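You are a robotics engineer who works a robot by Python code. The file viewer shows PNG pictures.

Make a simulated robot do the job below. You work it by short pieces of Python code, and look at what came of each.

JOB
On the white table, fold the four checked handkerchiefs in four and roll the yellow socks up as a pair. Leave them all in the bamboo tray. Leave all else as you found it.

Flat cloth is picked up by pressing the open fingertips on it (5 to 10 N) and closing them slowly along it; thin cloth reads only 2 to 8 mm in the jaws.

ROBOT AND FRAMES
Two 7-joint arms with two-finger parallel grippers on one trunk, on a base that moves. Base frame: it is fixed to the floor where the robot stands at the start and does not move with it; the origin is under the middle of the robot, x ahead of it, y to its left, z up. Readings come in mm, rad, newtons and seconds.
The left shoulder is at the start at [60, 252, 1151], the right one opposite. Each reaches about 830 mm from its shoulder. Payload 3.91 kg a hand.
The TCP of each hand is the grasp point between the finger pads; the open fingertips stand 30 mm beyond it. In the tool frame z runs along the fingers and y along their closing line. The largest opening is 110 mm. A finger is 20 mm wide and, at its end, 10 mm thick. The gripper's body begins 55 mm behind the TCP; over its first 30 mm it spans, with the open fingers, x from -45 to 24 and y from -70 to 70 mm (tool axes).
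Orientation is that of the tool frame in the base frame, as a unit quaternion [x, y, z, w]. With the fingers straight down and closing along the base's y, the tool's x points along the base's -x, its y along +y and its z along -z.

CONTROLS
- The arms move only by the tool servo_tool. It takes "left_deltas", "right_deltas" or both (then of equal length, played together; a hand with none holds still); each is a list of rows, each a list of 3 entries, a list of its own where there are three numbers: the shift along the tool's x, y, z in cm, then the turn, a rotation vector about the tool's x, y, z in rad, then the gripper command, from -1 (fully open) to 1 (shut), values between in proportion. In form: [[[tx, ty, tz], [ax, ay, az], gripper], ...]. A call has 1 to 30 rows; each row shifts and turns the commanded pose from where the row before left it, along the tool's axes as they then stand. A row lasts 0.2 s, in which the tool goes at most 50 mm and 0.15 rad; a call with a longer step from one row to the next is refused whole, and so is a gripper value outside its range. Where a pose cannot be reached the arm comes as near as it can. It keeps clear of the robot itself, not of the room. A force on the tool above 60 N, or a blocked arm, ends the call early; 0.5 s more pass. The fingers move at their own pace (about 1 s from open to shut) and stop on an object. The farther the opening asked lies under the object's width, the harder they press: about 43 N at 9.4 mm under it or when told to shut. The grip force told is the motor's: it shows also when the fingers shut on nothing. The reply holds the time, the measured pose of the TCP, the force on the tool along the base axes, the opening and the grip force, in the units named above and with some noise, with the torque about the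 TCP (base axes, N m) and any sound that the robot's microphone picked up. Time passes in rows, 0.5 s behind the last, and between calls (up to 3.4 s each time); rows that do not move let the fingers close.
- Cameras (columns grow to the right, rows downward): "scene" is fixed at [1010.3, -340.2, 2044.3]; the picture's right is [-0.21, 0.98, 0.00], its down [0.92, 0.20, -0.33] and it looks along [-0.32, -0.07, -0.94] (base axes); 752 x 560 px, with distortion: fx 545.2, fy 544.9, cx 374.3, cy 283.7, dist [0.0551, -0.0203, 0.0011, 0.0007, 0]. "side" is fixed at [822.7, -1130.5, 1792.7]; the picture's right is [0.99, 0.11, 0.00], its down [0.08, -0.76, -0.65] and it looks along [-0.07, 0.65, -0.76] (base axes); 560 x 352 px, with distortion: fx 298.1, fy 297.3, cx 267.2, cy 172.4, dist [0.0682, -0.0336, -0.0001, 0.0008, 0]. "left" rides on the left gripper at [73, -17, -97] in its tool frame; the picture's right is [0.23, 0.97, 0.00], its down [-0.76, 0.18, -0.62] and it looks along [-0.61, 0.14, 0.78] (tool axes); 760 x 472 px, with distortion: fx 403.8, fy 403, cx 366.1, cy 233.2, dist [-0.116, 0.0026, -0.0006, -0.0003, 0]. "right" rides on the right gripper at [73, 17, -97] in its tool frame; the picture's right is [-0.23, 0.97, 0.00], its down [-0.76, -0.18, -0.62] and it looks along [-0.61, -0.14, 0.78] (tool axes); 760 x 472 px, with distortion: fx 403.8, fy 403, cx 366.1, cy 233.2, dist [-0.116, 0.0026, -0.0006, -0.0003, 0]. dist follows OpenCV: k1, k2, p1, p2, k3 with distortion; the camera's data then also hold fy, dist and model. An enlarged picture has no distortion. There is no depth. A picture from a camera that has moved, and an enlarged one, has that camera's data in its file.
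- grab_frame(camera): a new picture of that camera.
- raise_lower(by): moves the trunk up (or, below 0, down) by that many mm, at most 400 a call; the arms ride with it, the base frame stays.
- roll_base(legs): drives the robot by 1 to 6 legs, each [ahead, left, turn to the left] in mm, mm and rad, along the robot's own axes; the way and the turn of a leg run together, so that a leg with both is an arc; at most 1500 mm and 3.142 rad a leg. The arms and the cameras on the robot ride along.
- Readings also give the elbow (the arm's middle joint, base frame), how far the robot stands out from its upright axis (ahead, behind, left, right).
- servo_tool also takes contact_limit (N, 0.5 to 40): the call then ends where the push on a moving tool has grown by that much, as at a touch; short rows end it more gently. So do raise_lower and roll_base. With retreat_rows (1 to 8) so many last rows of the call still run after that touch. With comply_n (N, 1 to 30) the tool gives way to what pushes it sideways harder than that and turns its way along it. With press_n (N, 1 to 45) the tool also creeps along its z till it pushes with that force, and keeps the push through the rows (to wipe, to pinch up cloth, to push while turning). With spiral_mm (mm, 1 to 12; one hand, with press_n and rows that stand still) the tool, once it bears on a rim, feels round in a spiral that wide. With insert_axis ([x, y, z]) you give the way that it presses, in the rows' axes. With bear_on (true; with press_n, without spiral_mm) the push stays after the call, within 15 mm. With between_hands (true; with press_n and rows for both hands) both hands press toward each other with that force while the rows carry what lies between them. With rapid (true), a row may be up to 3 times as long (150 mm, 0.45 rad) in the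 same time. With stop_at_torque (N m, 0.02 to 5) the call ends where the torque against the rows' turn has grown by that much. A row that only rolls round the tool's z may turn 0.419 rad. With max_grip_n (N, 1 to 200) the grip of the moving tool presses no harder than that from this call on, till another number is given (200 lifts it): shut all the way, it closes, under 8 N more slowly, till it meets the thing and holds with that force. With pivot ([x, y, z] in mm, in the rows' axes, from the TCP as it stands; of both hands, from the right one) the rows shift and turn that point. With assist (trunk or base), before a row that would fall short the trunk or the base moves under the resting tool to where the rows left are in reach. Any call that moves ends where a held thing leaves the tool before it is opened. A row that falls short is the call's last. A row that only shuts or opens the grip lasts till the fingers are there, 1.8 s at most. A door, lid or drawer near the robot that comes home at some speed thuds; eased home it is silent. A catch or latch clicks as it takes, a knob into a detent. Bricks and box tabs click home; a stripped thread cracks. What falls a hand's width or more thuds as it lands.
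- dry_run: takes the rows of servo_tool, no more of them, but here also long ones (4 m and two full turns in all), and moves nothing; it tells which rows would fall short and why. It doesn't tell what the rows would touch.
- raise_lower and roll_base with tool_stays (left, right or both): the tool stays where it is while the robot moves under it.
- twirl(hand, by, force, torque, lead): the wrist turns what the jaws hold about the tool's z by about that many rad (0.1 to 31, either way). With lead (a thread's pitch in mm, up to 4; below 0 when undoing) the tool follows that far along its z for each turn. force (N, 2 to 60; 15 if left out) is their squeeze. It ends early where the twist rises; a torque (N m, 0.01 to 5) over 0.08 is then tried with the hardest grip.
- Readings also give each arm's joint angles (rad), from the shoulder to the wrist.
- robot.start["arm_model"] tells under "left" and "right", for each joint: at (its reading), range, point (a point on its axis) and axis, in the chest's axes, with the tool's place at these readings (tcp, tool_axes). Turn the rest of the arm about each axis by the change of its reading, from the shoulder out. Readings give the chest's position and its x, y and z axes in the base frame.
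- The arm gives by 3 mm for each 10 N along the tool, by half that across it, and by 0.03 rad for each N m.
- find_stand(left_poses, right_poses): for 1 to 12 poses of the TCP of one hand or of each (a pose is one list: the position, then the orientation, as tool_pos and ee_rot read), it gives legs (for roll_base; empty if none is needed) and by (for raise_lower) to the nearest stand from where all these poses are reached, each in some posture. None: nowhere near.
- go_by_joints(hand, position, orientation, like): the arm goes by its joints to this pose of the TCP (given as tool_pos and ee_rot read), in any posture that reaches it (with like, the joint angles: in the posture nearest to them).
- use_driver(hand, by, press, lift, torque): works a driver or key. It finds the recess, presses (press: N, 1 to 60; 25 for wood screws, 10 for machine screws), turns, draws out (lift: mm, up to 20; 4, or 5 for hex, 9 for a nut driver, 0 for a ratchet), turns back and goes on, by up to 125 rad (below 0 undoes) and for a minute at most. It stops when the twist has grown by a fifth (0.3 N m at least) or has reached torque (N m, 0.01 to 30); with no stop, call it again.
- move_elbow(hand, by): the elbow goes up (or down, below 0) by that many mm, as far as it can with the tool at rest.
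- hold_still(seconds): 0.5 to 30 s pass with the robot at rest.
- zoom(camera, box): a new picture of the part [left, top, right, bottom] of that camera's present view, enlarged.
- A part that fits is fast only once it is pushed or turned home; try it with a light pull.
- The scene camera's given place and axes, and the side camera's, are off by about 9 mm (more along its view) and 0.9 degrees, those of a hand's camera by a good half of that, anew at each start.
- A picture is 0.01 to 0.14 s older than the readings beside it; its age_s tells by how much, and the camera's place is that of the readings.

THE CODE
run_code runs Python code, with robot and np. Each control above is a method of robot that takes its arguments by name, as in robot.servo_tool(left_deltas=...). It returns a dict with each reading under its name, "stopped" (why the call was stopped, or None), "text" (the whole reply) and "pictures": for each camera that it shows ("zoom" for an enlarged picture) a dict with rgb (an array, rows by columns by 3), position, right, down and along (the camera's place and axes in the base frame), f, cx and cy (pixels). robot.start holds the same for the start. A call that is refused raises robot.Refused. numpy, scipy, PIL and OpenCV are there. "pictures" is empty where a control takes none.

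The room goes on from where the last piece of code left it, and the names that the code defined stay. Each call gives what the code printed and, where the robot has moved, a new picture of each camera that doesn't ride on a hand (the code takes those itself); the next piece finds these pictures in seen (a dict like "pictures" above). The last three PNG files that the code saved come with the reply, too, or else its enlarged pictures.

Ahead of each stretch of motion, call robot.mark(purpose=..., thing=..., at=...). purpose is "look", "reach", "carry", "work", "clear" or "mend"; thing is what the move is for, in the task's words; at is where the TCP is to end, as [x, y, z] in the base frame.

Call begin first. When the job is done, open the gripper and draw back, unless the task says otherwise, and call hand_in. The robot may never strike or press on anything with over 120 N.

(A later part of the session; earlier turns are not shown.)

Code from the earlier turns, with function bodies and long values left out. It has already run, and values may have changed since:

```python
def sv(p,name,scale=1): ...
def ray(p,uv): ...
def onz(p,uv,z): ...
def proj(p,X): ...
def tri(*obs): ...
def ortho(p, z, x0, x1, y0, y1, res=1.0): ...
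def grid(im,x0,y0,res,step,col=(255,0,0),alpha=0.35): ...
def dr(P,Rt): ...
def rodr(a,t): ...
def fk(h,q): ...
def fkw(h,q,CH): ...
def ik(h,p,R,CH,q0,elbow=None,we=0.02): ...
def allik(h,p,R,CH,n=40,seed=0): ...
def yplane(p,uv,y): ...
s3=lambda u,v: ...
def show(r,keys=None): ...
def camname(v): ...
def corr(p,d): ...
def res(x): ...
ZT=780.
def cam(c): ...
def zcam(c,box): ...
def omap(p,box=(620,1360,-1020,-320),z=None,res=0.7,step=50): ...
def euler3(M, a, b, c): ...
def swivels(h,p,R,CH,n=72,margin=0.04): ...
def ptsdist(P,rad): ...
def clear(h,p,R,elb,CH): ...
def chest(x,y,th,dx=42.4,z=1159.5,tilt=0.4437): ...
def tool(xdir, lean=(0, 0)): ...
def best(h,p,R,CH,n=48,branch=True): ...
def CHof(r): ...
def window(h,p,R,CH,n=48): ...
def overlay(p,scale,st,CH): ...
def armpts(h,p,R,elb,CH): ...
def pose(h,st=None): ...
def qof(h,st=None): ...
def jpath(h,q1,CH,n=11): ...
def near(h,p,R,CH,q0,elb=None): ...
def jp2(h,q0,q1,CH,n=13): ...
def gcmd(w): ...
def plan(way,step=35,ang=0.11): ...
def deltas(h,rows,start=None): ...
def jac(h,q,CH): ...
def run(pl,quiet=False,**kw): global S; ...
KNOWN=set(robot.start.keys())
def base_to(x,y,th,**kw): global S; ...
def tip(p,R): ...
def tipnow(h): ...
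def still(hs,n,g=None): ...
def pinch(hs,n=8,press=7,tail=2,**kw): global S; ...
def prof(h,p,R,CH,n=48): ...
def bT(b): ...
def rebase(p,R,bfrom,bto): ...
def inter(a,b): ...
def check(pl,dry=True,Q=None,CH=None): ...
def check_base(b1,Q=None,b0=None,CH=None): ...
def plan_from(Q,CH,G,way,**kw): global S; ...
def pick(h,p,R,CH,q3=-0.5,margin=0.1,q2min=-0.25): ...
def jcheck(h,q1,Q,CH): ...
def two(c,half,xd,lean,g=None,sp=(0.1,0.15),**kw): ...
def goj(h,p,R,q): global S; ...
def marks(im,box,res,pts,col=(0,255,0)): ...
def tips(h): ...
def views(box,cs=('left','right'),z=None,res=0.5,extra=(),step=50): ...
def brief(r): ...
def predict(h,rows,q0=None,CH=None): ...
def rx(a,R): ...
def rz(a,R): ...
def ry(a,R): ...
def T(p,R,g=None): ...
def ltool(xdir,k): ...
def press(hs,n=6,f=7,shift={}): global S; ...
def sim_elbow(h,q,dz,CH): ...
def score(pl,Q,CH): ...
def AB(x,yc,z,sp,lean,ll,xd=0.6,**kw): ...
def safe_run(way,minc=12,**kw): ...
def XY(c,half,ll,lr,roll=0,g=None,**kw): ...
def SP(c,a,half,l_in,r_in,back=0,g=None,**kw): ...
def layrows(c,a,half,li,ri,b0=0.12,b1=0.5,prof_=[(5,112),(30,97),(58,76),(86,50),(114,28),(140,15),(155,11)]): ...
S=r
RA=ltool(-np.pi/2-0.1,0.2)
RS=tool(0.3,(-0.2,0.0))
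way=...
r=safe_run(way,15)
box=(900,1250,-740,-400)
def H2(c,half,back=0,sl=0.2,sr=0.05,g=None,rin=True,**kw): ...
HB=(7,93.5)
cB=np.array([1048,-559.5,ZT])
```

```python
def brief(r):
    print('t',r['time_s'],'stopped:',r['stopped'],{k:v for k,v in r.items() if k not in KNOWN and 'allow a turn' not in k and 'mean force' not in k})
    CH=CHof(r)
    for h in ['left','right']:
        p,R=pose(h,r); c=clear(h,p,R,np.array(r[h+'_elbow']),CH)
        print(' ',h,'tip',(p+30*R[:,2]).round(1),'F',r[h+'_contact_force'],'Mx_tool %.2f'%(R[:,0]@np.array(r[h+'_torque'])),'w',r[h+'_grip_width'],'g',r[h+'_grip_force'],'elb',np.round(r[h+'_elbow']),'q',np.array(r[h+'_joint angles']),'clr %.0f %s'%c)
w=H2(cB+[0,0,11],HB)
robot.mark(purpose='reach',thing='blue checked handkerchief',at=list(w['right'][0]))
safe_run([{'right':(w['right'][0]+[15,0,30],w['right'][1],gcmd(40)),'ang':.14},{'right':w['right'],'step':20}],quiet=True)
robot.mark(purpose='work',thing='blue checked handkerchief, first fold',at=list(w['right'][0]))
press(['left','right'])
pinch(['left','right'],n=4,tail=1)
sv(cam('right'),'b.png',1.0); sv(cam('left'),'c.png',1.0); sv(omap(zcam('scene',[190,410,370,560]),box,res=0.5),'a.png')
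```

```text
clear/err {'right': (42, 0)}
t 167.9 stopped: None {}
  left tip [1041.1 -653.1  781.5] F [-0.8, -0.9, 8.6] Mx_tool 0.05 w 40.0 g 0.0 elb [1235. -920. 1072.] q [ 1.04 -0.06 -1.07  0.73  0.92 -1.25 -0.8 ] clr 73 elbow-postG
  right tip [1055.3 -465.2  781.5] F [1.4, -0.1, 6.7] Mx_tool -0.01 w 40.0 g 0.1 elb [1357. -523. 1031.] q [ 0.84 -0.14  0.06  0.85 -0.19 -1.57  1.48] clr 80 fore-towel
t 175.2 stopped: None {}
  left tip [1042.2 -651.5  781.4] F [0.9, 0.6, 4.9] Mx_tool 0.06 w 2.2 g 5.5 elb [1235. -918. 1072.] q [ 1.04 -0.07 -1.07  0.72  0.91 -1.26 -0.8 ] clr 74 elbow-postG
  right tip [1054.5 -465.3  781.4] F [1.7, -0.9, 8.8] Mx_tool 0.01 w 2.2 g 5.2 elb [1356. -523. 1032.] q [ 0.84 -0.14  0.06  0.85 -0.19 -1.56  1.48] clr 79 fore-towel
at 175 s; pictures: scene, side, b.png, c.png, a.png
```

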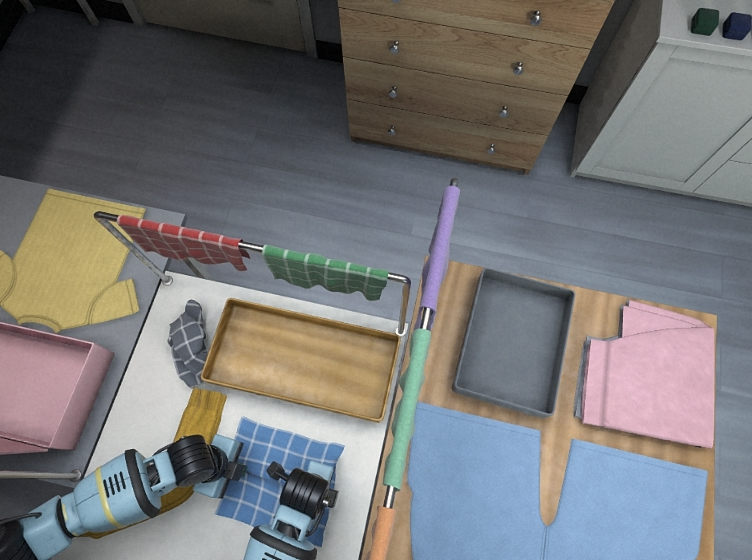

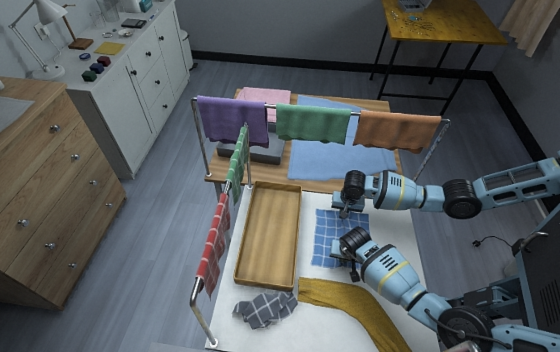

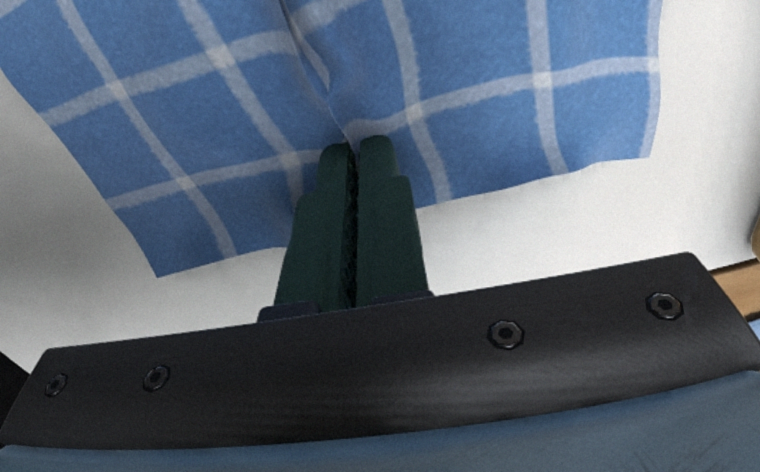

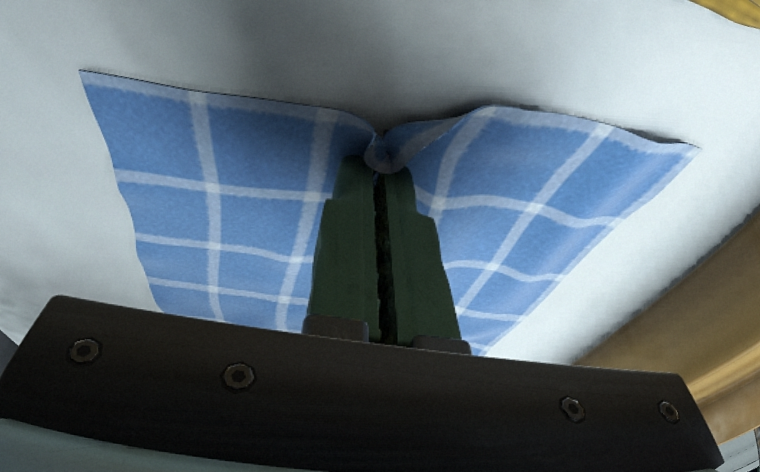

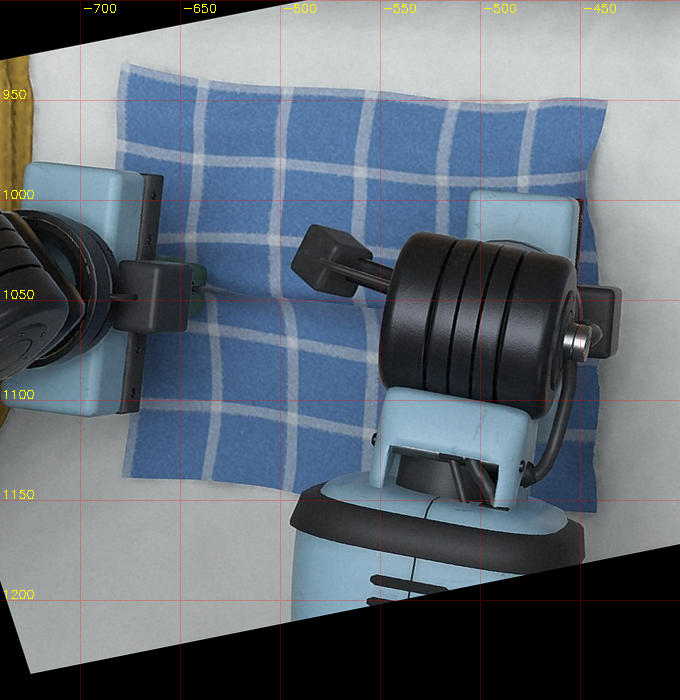

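```python
tl,tr=tipnow('left'),tipnow('right'); cB=(tl+tr)/2; cB[2]=ZT; HB=(tr-tl)[:2]/2; H1=(3,np.linalg.norm(HB)+1)
c1=np.array([1015,-566,ZT])
fw=[H2(cB+[0,0,45],HB,0,step=18),H2(cB+[-5,-3,90],HB,0.08,step=22),H2(c1+[0,0,128],H1,0.15,step=22)]
lw=[H2(c1+[d,0,z],H1,b,step=16) for d,z,b in [(5,112,.15),(30,97,.22),(58,76,.3),(86,50,.38),(114,28,.45),(140,15,.5),(160,11,.5)]]
robot.mark(purpose='work',thing='blue checked handkerchief, first fold',at=list(lw[-1]['right'][0]))
r=safe_run(fw+lw)
if r:
    pL,_=pose('left'); pR,_=pose('right')
    robot.mark(purpose='clear',thing='blue checked handkerchief',at=list(pR+[20,0,35]))
    safe_run([{'left':(pL+[2,0,3],None,gcmd(18)),'right':(pR+[2,0,3],None,gcmd(18))},{'left':(pL+[22,-5,35],None,gcmd(22)),'right':(pR+[20,0,35],None,gcmd(22)),'n':2}])
box=(1000,1250,-720,-400)
sv(np.hstack([omap(zcam('side',[320,180,430,290]),box,z=ZT+3,res=0.5),omap(zcam('scene',[190,430,370,560]),box,z=ZT+3,res=0.5)]),'a.png'); sv(cam('right'),'b.png',1.); sv(cam('left'),'c.png',1.)
```

```text
clear/err {'left': (26, 0), 'right': (77, 0)}
t 180.9 stopped: None {}
  left tip [1171.5 -661.   786.8] F [-0.2, 0.2, -0.2] Mx_tool 0.03 w 2.2 g 5.1 elb [ 1292. -1017.   991.] q [ 0.73  0.2  -1.37  1.66  0.14 -1.38 -0.04] clr 106 elbow-postG
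  right tip [1178.6 -472.   786.4] F [2.4, -0.4, 2.4] Mx_tool -0.02 w 2.2 g 5.5 elb [1579. -556.  927.] q [ 0.07 -0.09 -0.01  1.88 -0.04 -1.34  1.38] clr 99 wrist-postW
clear/err {'left': (105, 0), 'right': (94, 0)}
t 182.2 stopped: None {}
  left tip [1193.4 -666.4  821.7] F [-0.3, 0.3, -0.2] Mx_tool 0.03 w 20.4 g 0.0 elb [ 1292. -1022.   991.] q [ 0.73  0.21 -1.36  1.81  0.14 -1.51 -0.03] clr 106 elbow-postG
  right tip [1199.2 -472.   821.2] F [0.4, -0.5, -0.2] Mx_tool -0.11 w 20.4 g 0.0 elb [1591. -560.  927.] q [ 0.04 -0.09 -0.    2.04 -0.04 -1.45  1.36] clr 94 wrist-towel
at 182 s; pictures: scene, side, a.png, b.png, c.png
```

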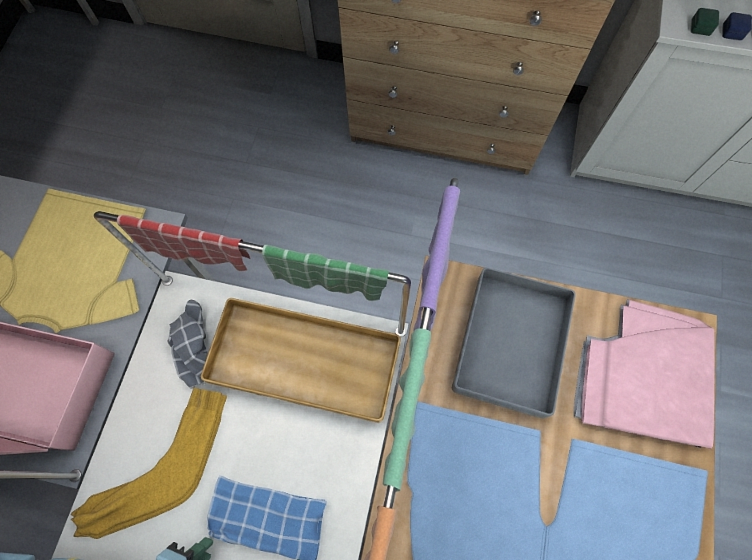

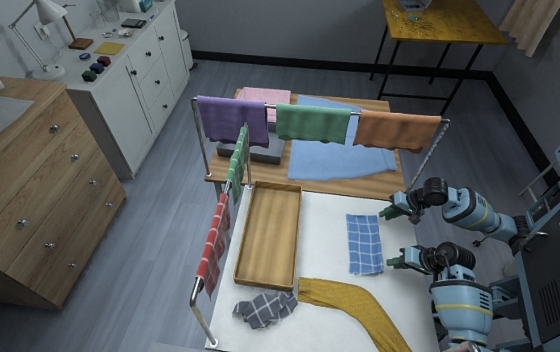

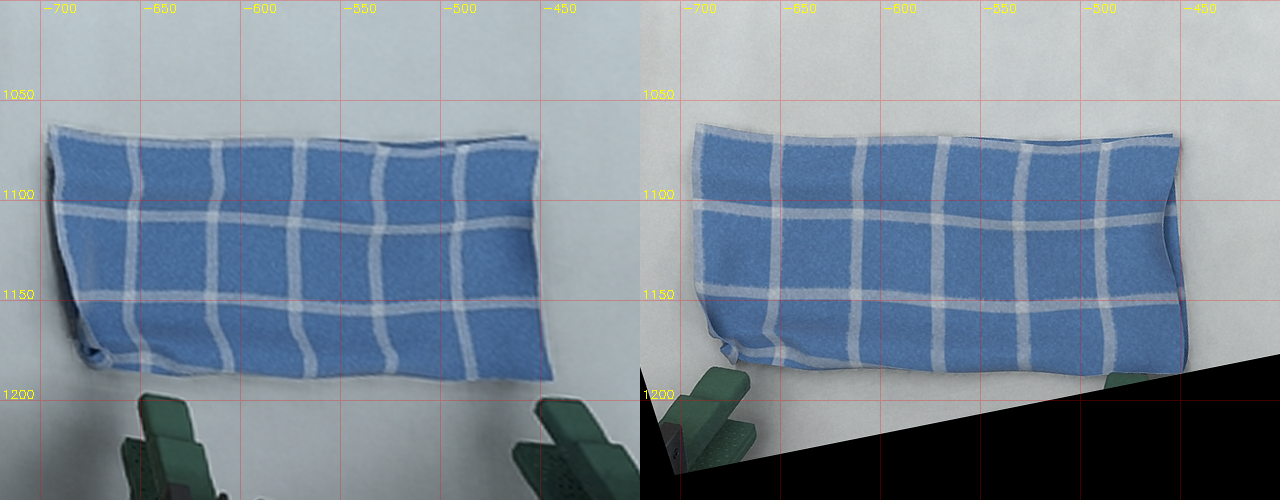

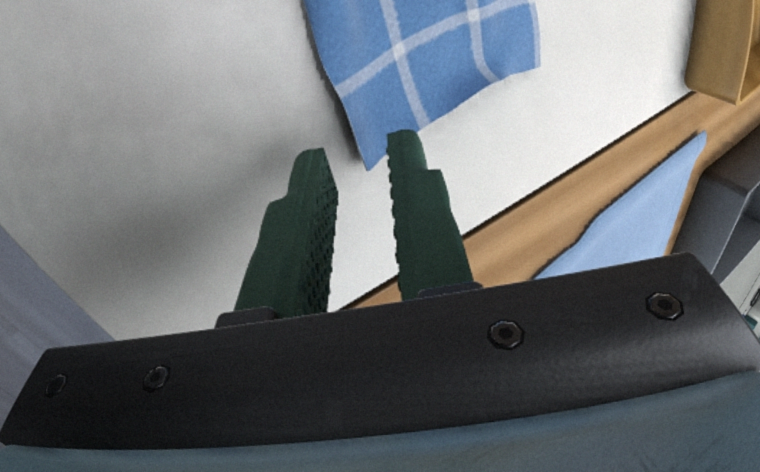

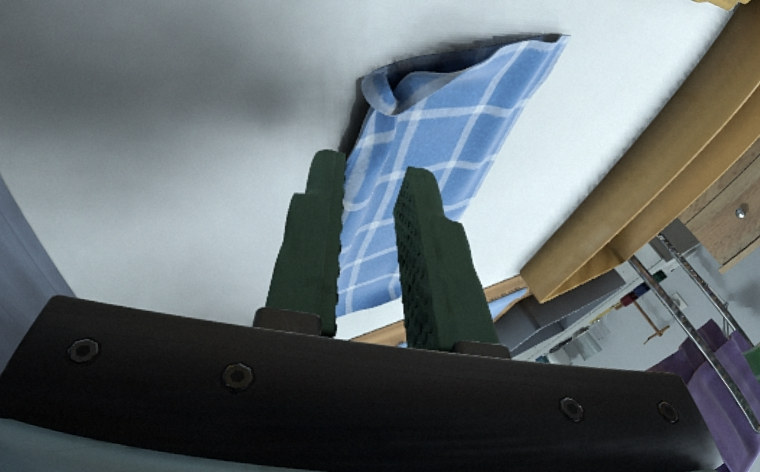

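```python
R2=ltool(-0.01,0.1)
RpL=tool(-np.pi/2+0.2,(-0.45,0.25))
robot.mark(purpose='reach',thing='blue checked handkerchief',at=list(tip((1127,-571,ZT+3),R2)))
safe_run([{'left':T((1200,-780,850),RpL,gcmd(40)),'right':T((1135,-565,825),R2,gcmd(72)),'ang':.14},{'right':T((1128,-571,ZT+13),R2),'step':20}])
r=robot.hold_still(seconds=0.5) if False else S
print(S['right_torque'])
press(['right'],n=7,f=9); print(S['right_torque'])
sv(cam('right'),'b.png',1.2)
```

```text
clear/err {'left': (109, 0), 'right': (74, 0)}
t 185.5 stopped: None {}
  left tip [1200.4 -779.6  850.5] F [-0.2, 0.2, -0.1] Mx_tool 0.02 w 40.3 g 0.0 elb [ 1317. -1139.   999.] q [ 0.59  0.55 -1.22  2.19  0.17 -1.51  0.17] clr 114 fore-postG
  right tip [1127.2 -570.7  793. ] F [0.2, -0.4, 0.3] Mx_tool 0.05 w 72.2 g 0.1 elb [1440. -477.  972.] q [ 0.57  0.11 -0.57  1.46  0.29 -1.7   0.35] clr 105 fore-postW
[0.05, 0.03, -0.01]
t 187.1 stopped: None {}
  left tip [1201.4 -779.6  850.1] F [-0.3, 0.2, -0.2] Mx_tool 0.01 w 40.3 g 0.0 elb [ 1317. -1139.   999.] q [ 0.59  0.55 -1.22  2.19  0.17 -1.51  0.17] clr 114 fore-postG
  right tip [1125.8 -570.9  782.2] F [1.0, 0.4, 7.7] Mx_tool 0.16 w 72.2 g 0.2 elb [1440. -479.  972.] q [ 0.57  0.1  -0.57  1.43  0.29 -1.67  0.35] clr 107 fore-postW
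[0.16, -0.04, -0.01]
at 187 s; pictures: scene, side, b.png
```

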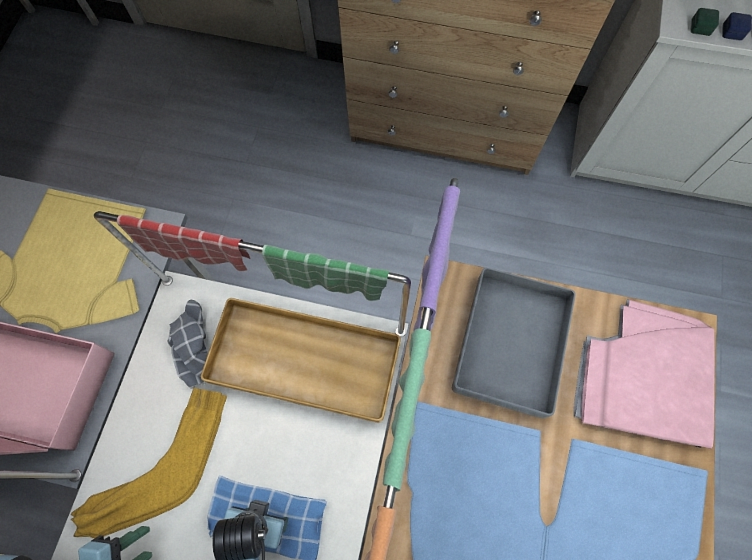

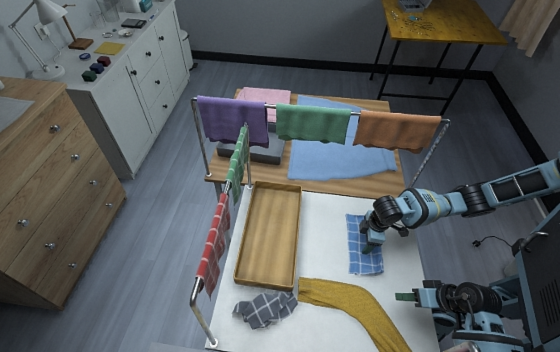

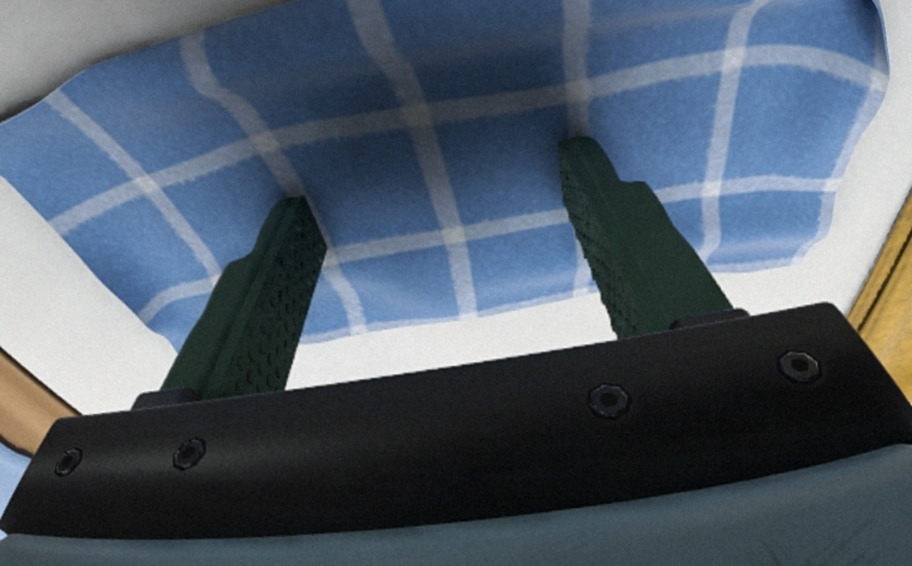

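```python
robot.mark(purpose='work',thing='blue checked handkerchief, second fold',at=list(pose('right')[0]))
pinch(['right'],n=6,tail=1,press=9)
sv(np.hstack([omap(zcam('side',[320,180,430,290]),box,z=ZT+3,res=0.5),omap(zcam('scene',[190,430,370,560]),box,z=ZT+3,res=0.5)]),'a.png'); sv(cam('right'),'b.png',1.2); sv(cam('left'),'c.png',1.2)
```

```text
t 199.5 stopped: None {}
  left tip [1201.  -779.6  850.6] F [-0.3, 0.2, -0.2] Mx_tool 0.02 w 40.3 g 0.1 elb [ 1317. -1139.   999.] q [ 0.59  0.55 -1.22  2.19  0.17 -1.51  0.17] clr 114 fore-postG
  right tip [1124.4 -571.5  782.1] F [0.2, -0.2, 8.1] Mx_tool 0.04 w 8.9 g 26.7 elb [1439. -479.  972.] q [ 0.57  0.1  -0.58  1.43  0.28 -1.66  0.34] clr 107 fore-postW
at 200 s; pictures: scene, side, a.png, b.png, c.png
```

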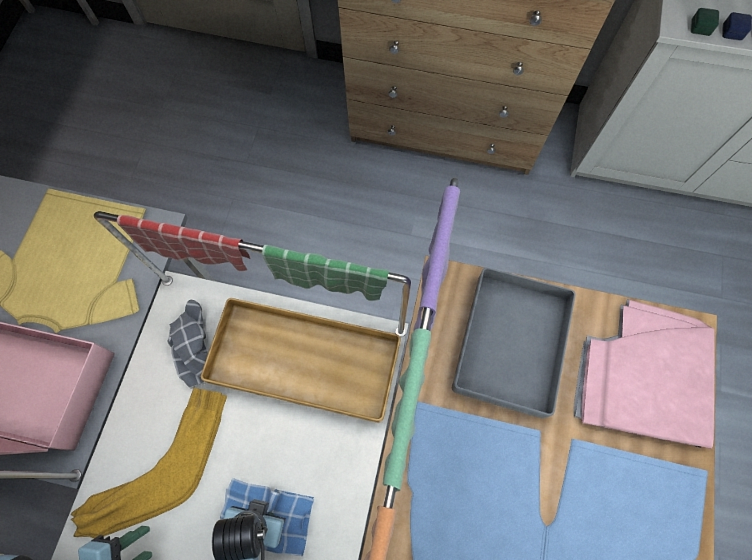

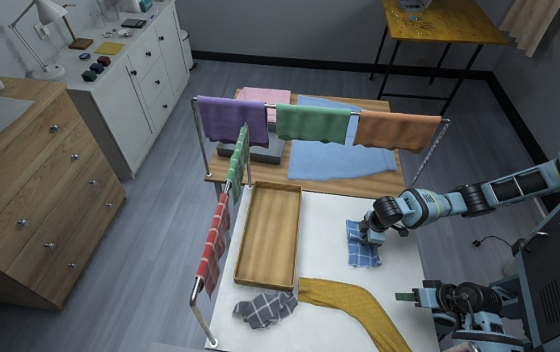

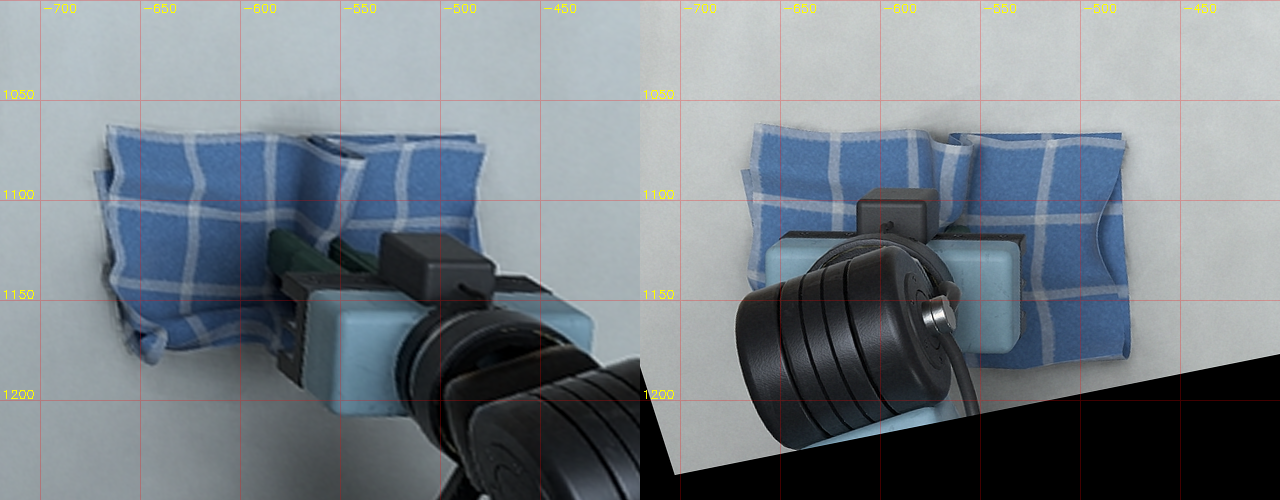

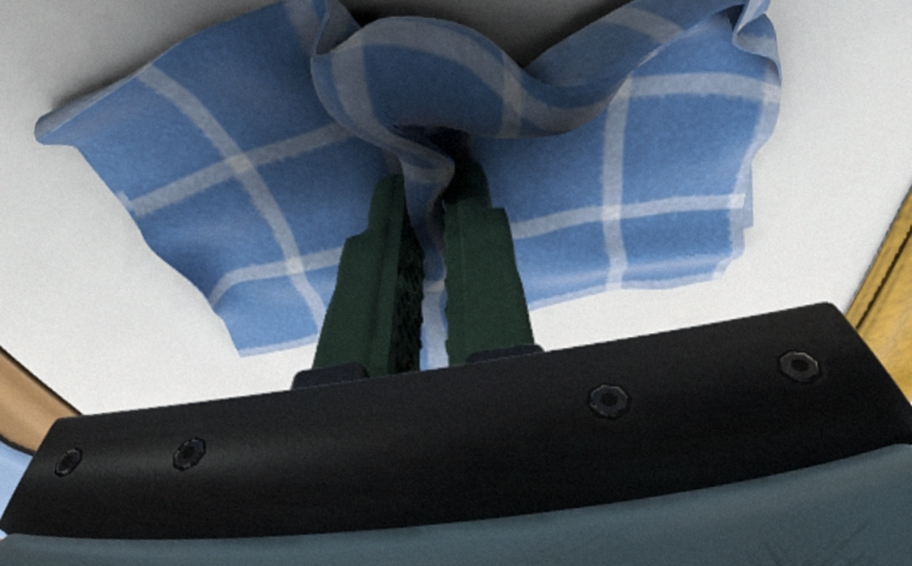

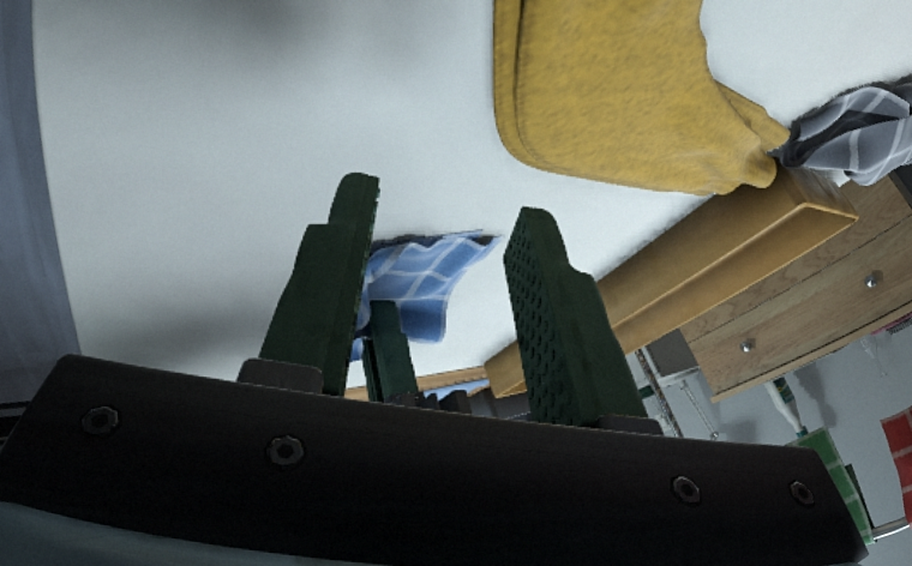

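```python
t0=tipnow('right')
robot.mark(purpose='work',thing='blue checked handkerchief, second fold',at=list(tip((1100,-571,ZT+160),R2)))
safe_run([{'right':T(t0+[0,0,50],R2),'step':14},{'right':T(t0+[-8,0,105],R2),'step':20},{'right':T((1080,-571,ZT+160),R2),'step':25}])
sv(cam('right'),'b.png',1.2); sv(cam('left'),'c.png',1.2); sv(zcam('side',[320,180,410,280]),'a.png',2)
```

```text
clear/err {'right': (57, 0)}
t 202.0 stopped: None {}
  left tip [1200.6 -779.5  850.7] F [-0.2, 0.2, 0.0] Mx_tool 0.01 w 40.3 g 0.1 elb [ 1317. -1139.   999.] q [ 0.59  0.55 -1.22  2.19  0.17 -1.51  0.17] clr 114 fore-postG
  right tip [1081.1 -569.8  936. ] F [0.3, -0.3, 0.0] Mx_tool 0.05 w 8.9 g 26.4 elb [1368. -482. 1025.] q [ 0.83  0.04 -0.5   1.5   0.36 -2.    0.35] clr 88 elbow-postW
at 203 s; pictures: scene, side, b.png, c.png, a.png
```

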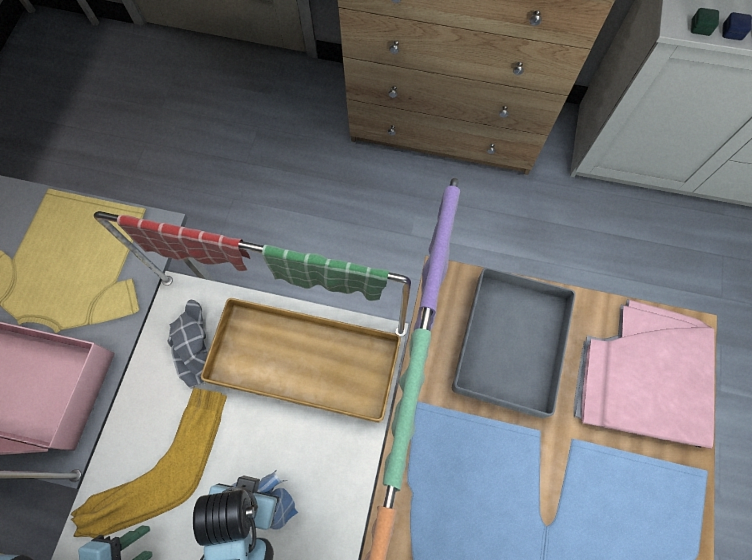

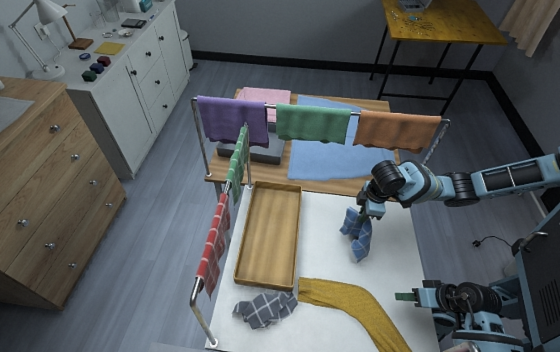

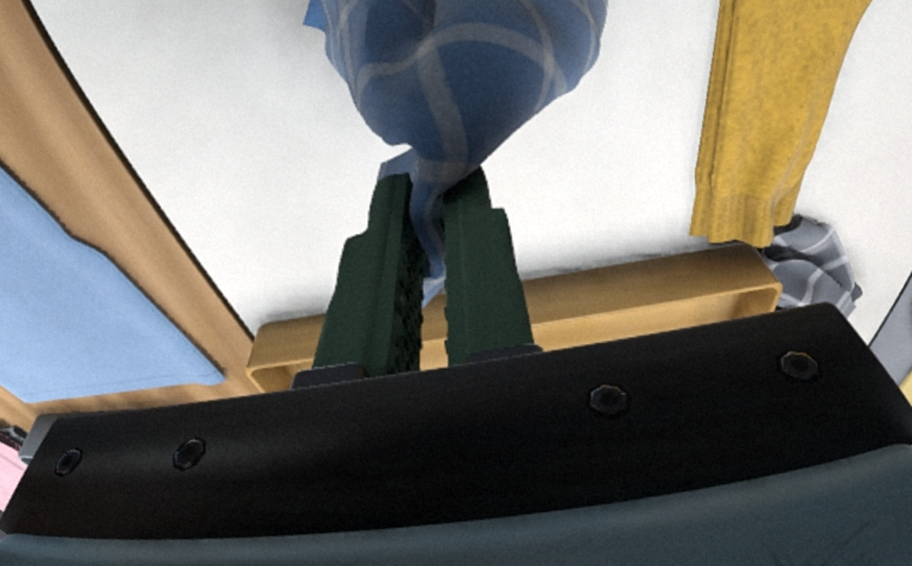

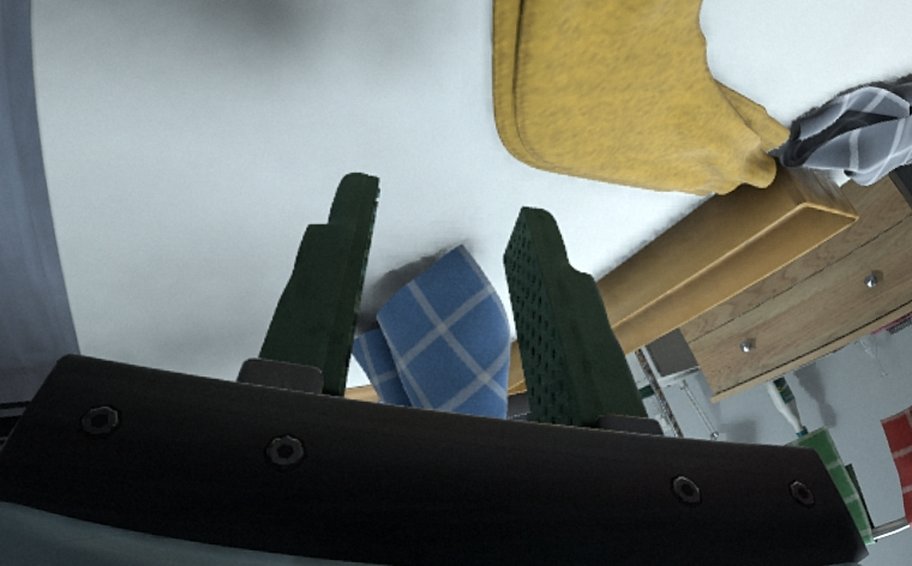

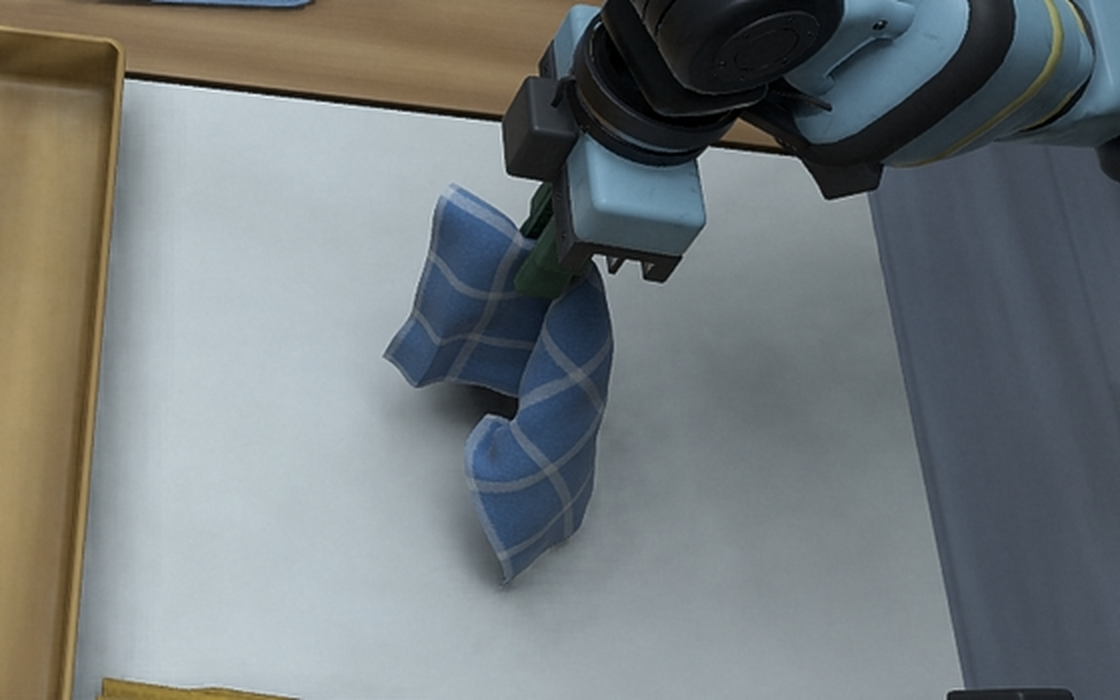

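```python
sv(zcam('right',[290,90,430,300]),'a.png',1.5); sv(zcam('scene',[230,450,330,550]),'b.png',1.3); sv(zcam('left',[260,180,460,370]),'c.png',1.3)
```

```text
at 203 s; pictures: a.png, b.png, c.png
```

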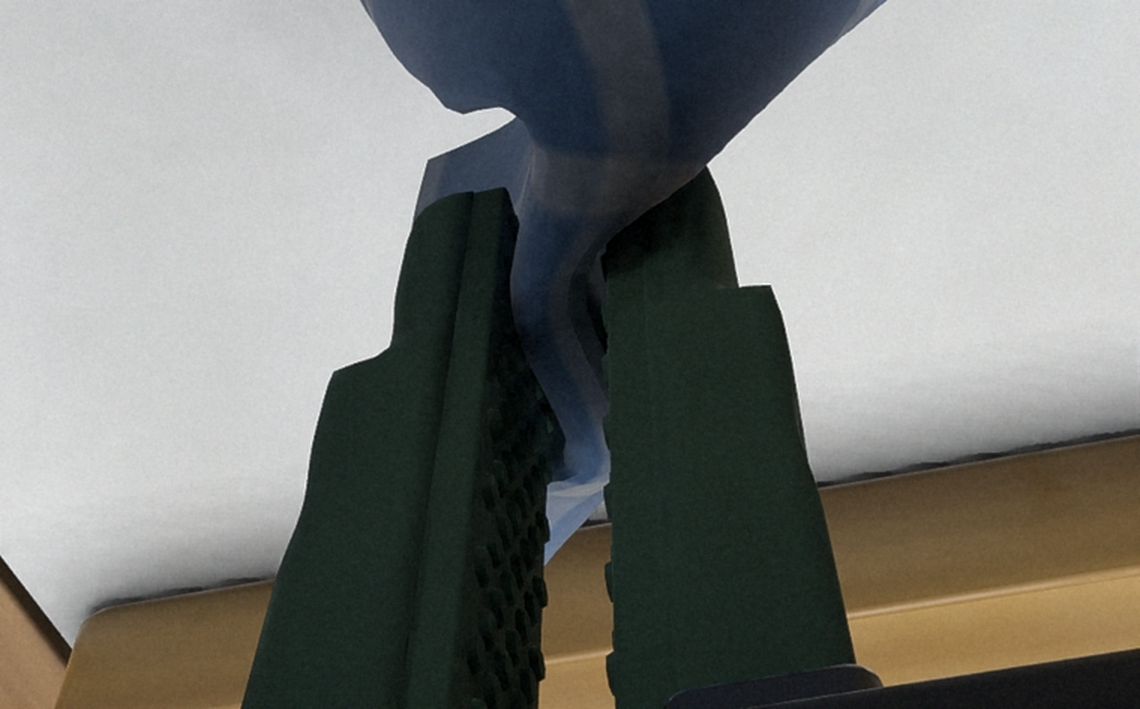

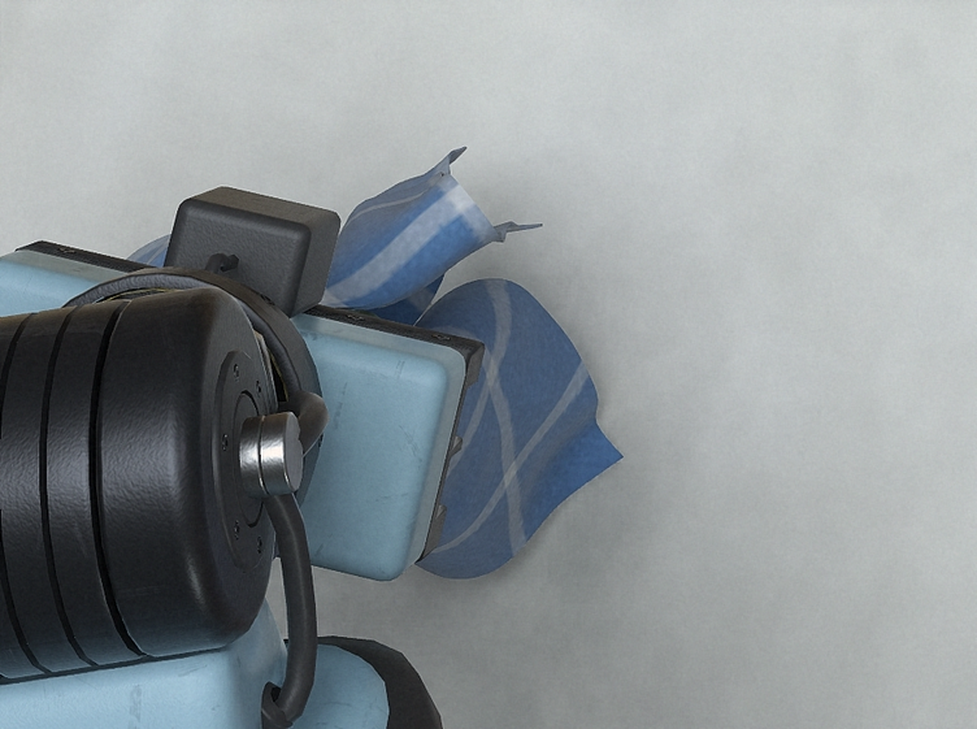

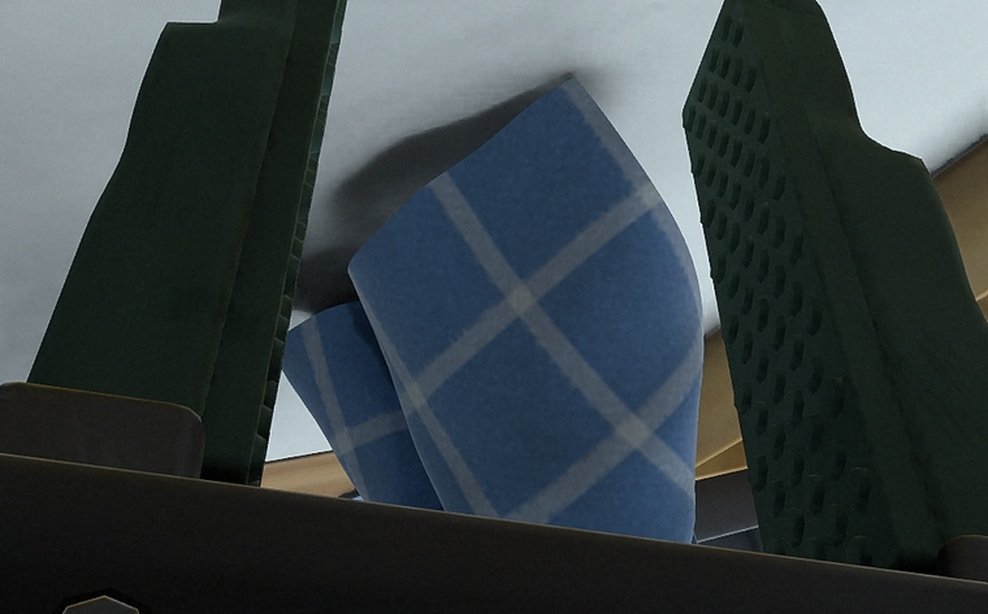

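```python
robot.mark(purpose='mend',thing='blue checked handkerchief',at=list(pose('right')[0]))
r=robot.servo_tool(**still(['right'],3),max_grip_n=43); S=r; brief(r)
sv(zcam('right',[290,90,430,300]),'a.png',1.2)
```

```text
t 203.5 stopped: None {}
  left tip [1200.5 -779.6  850.8] F [-0.1, 0.2, -0.1] Mx_tool 0.01 w 40.3 g 0.1 elb [ 1317. -1139.   999.] q [ 0.59  0.55 -1.22  2.19  0.17 -1.51  0.17] clr 114 fore-postG
  right tip [1081.1 -569.5  935.6] F [0.1, -0.3, -0.1] Mx_tool 0.04 w 8.9 g 26.5 elb [1369. -482. 1024.] q [ 0.83  0.04 -0.5   1.5   0.36 -2.    0.35] clr 89 elbow-postW
at 204 s; pictures: scene, side, a.png
```

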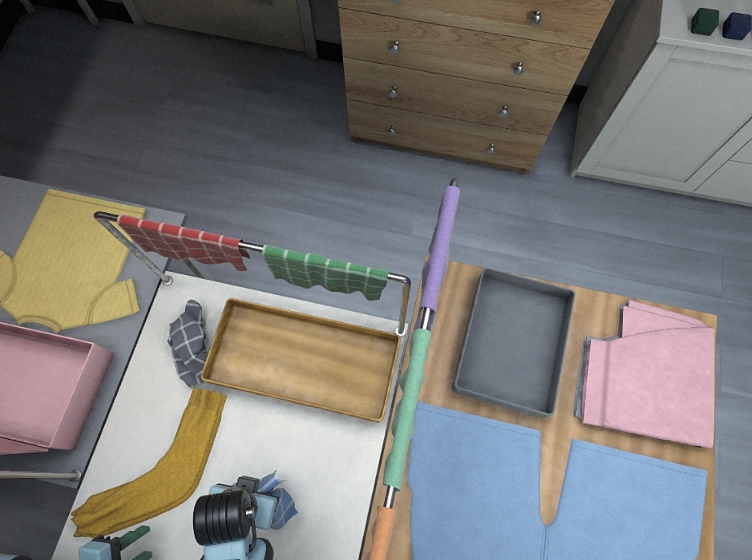

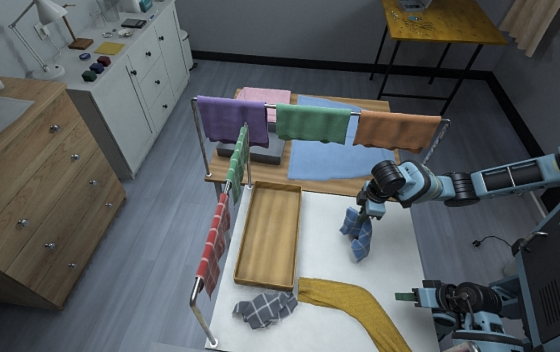

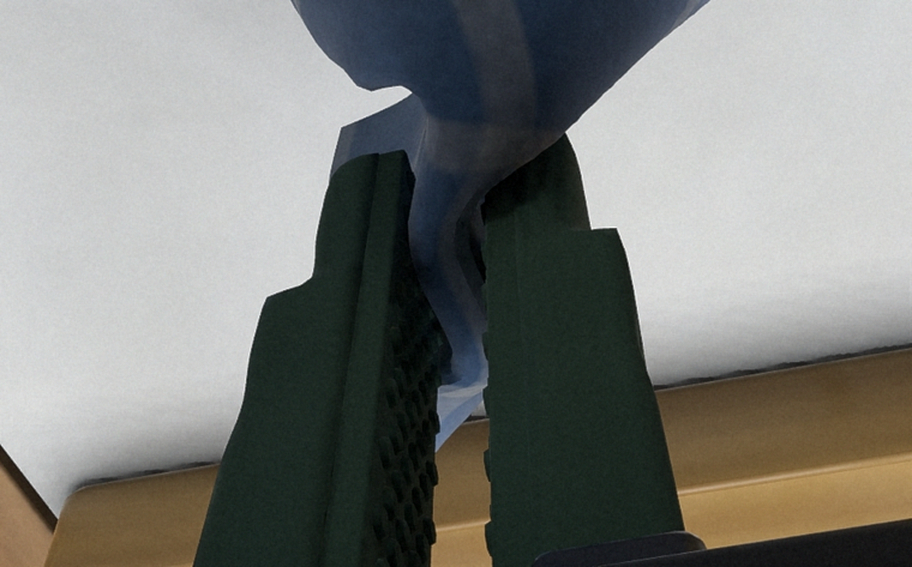

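```python
R2=tool(0,(-0.3,0))
robot.mark(purpose='mend',thing='blue checked handkerchief',at=list(tip((1275,-565,800),R2)))
safe_run([{'right':T((1140,-568,925),R2),'step':20},{'right':T((1205,-566,870),R2),'step':20},{'right':T((1255,-565,815),R2),'step':20},{'right':T((1272,-565,799),R2),'step':20}],max_grip_n=200)
sv(zcam('side',[345,200,425,275]),'b.png',2)
box=(1060,1320,-680,-420)
sv(np.hstack([omap(zcam('side',[335,195,425,280]),box,res=0.4,step=20),omap(zcam('scene',[210,470,350,560]),box,res=0.4,step=20)]),'c.png')
```

```text
clear/err {'right': (61, 0)}
t 207.0 stopped: None {}
  left tip [1200.5 -779.6  850.8] F [-0.2, 0.1, 0.0] Mx_tool 0.03 w 40.3 g 0.1 elb [ 1317. -1139.   999.] q [ 0.59  0.55 -1.22  2.19  0.17 -1.51  0.17] clr 114 fore-postG
  right tip [1271.4 -566.7  799.6] F [-0.1, -0.3, 0.0] Mx_tool 0.06 w 8.9 g 26.6 elb [1607. -431.  942.] q [ 0.09  0.35 -0.58  2.13  0.15 -1.61  0.47] clr 145 fore-postW
at 207 s; pictures: scene, side, b.png, c.png
```

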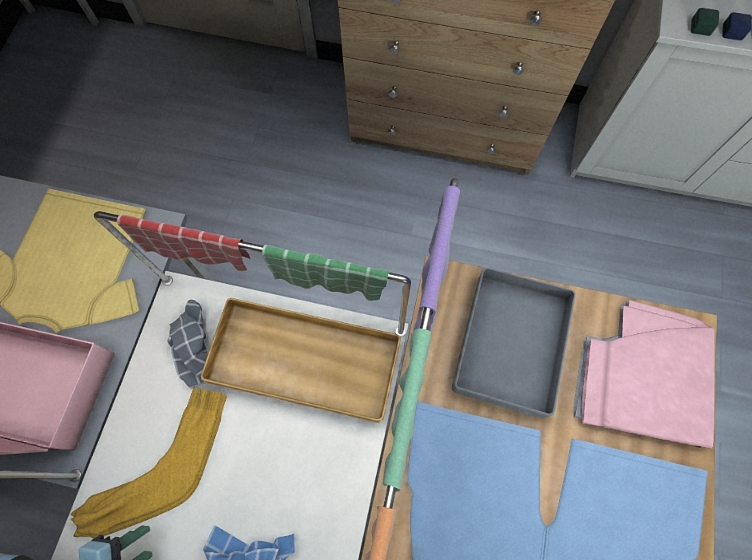

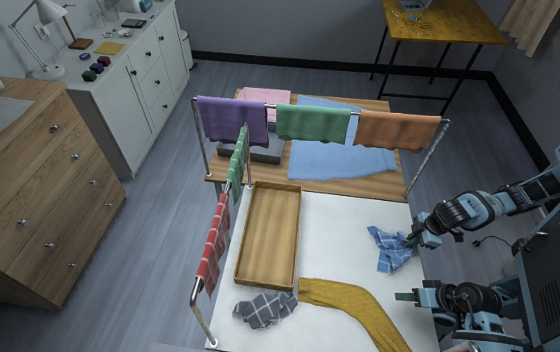

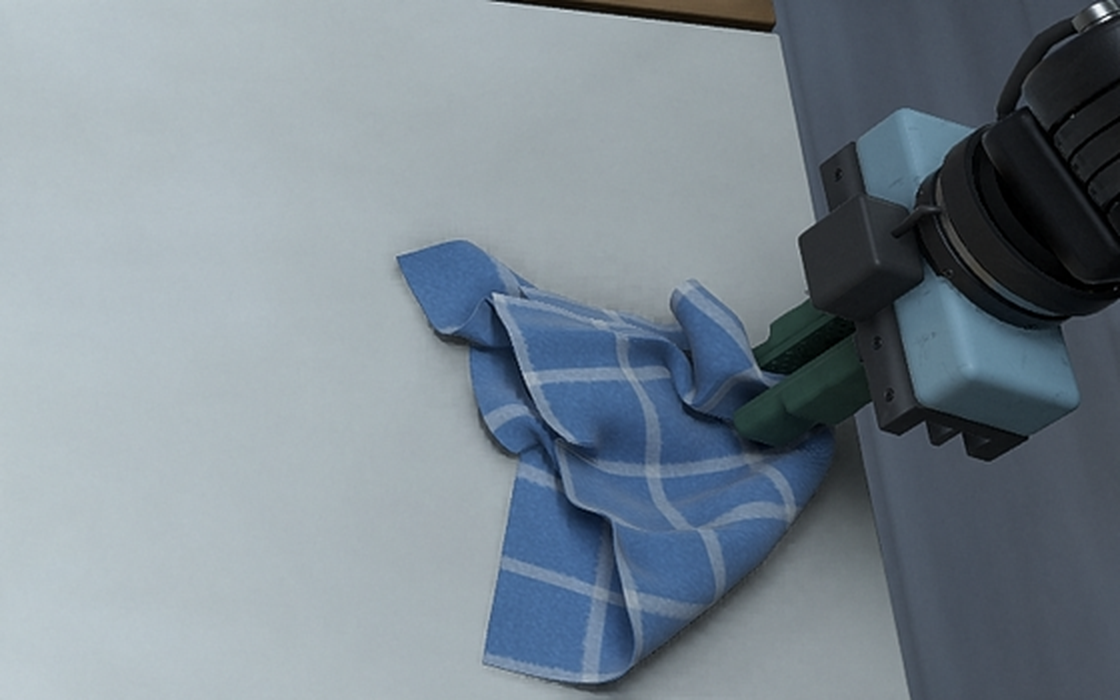

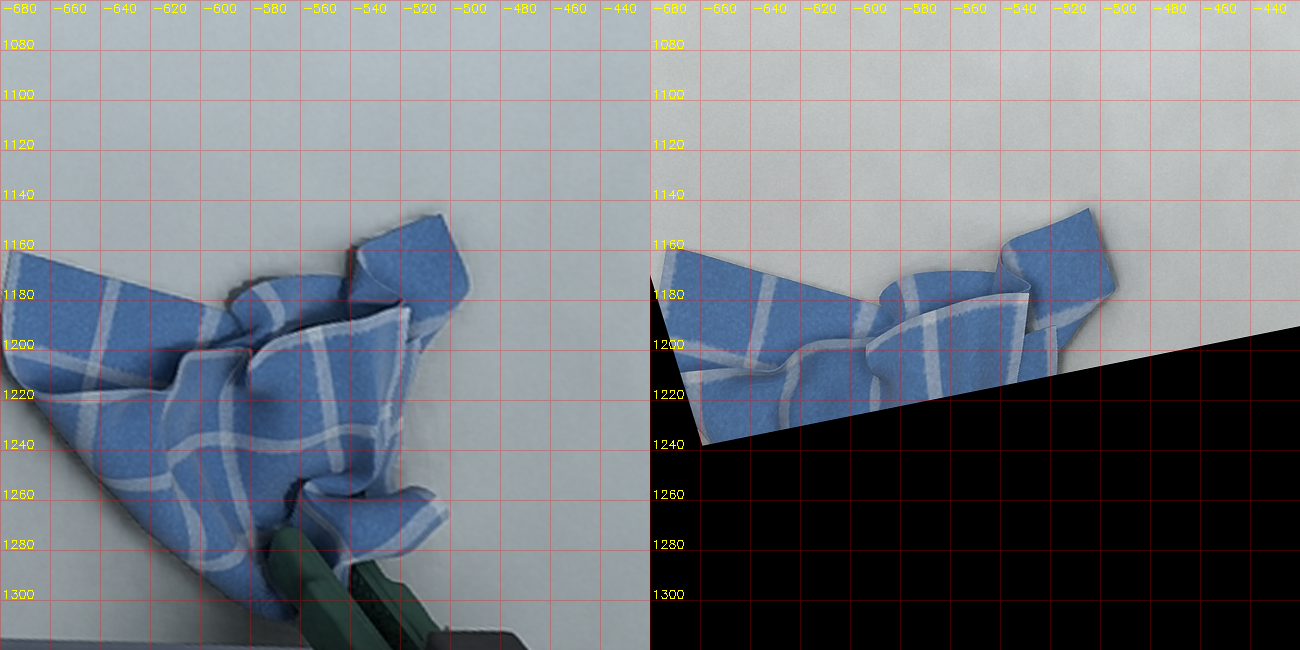

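```python
t0=tipnow('right')
RA=ltool(-1.85,0.25); RB=ltool(-1.17,-0.03)
way=[{'right':T(t0+[0,0,3],R2,gcmd(26)),'n':1},{'right':T(t0+[0,0,50],R2),'n':2},
 {'right':T((1172,-508,828),RB),'left':T((1185,-690,825),RA,gcmd(26)),'ang':.14},
 {'right':T((1167,-513,ZT+10),RB),'left':T((1183,-665,ZT+11),RA),'step':20}]
check(plan(way),False)
robot.mark(purpose='mend',thing='blue checked handkerchief, two corners',at=list(tip((1167,-513,ZT+10),RB)))
safe_run(way)
sv(np.hstack(views((1100,1300,-720,-460),res=0.4,step=20)),'a.png'); sv(cam('right'),'b.png',1.); sv(cam('left'),'c.png',1.)
```

```text
left 15 rows; min clear 52 fore-postG @11; max err 0; end q [ 0.86  0.2  -1.23  1.48  0.88 -1.37 -0.52] elb [ 1258. -1013.  1021.]
right 15 rows; min clear 71 fore-towel @11; max err 0; end q [ 0.48  0.12 -0.35  1.53  0.26 -1.84  1.31] elb [1467. -474.  959.]
  arms apart 53 @14
clear/err {'left': (52, 0), 'right': (71, 0)}
t 210.5 stopped: None {}
  left tip [1182.2 -664.7  791.6] F [-0.4, 0.3, 0.0] Mx_tool 0.06 w 27.4 g 0.1 elb [ 1258. -1012.  1020.] q [ 0.85  0.2  -1.22  1.48  0.87 -1.37 -0.52] clr 69 fore-postG
  right tip [1167.3 -512.9  789.5] F [0.2, -0.3, 0.2] Mx_tool -0.02 w 25.5 g 0.1 elb [1467. -523.  954.] q [ 0.44 -0.05 -0.16  1.53  0.03 -1.87  1.12] clr 101 fore-postW
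at 211 s; pictures: scene, side, a.png, b.png, c.png
```

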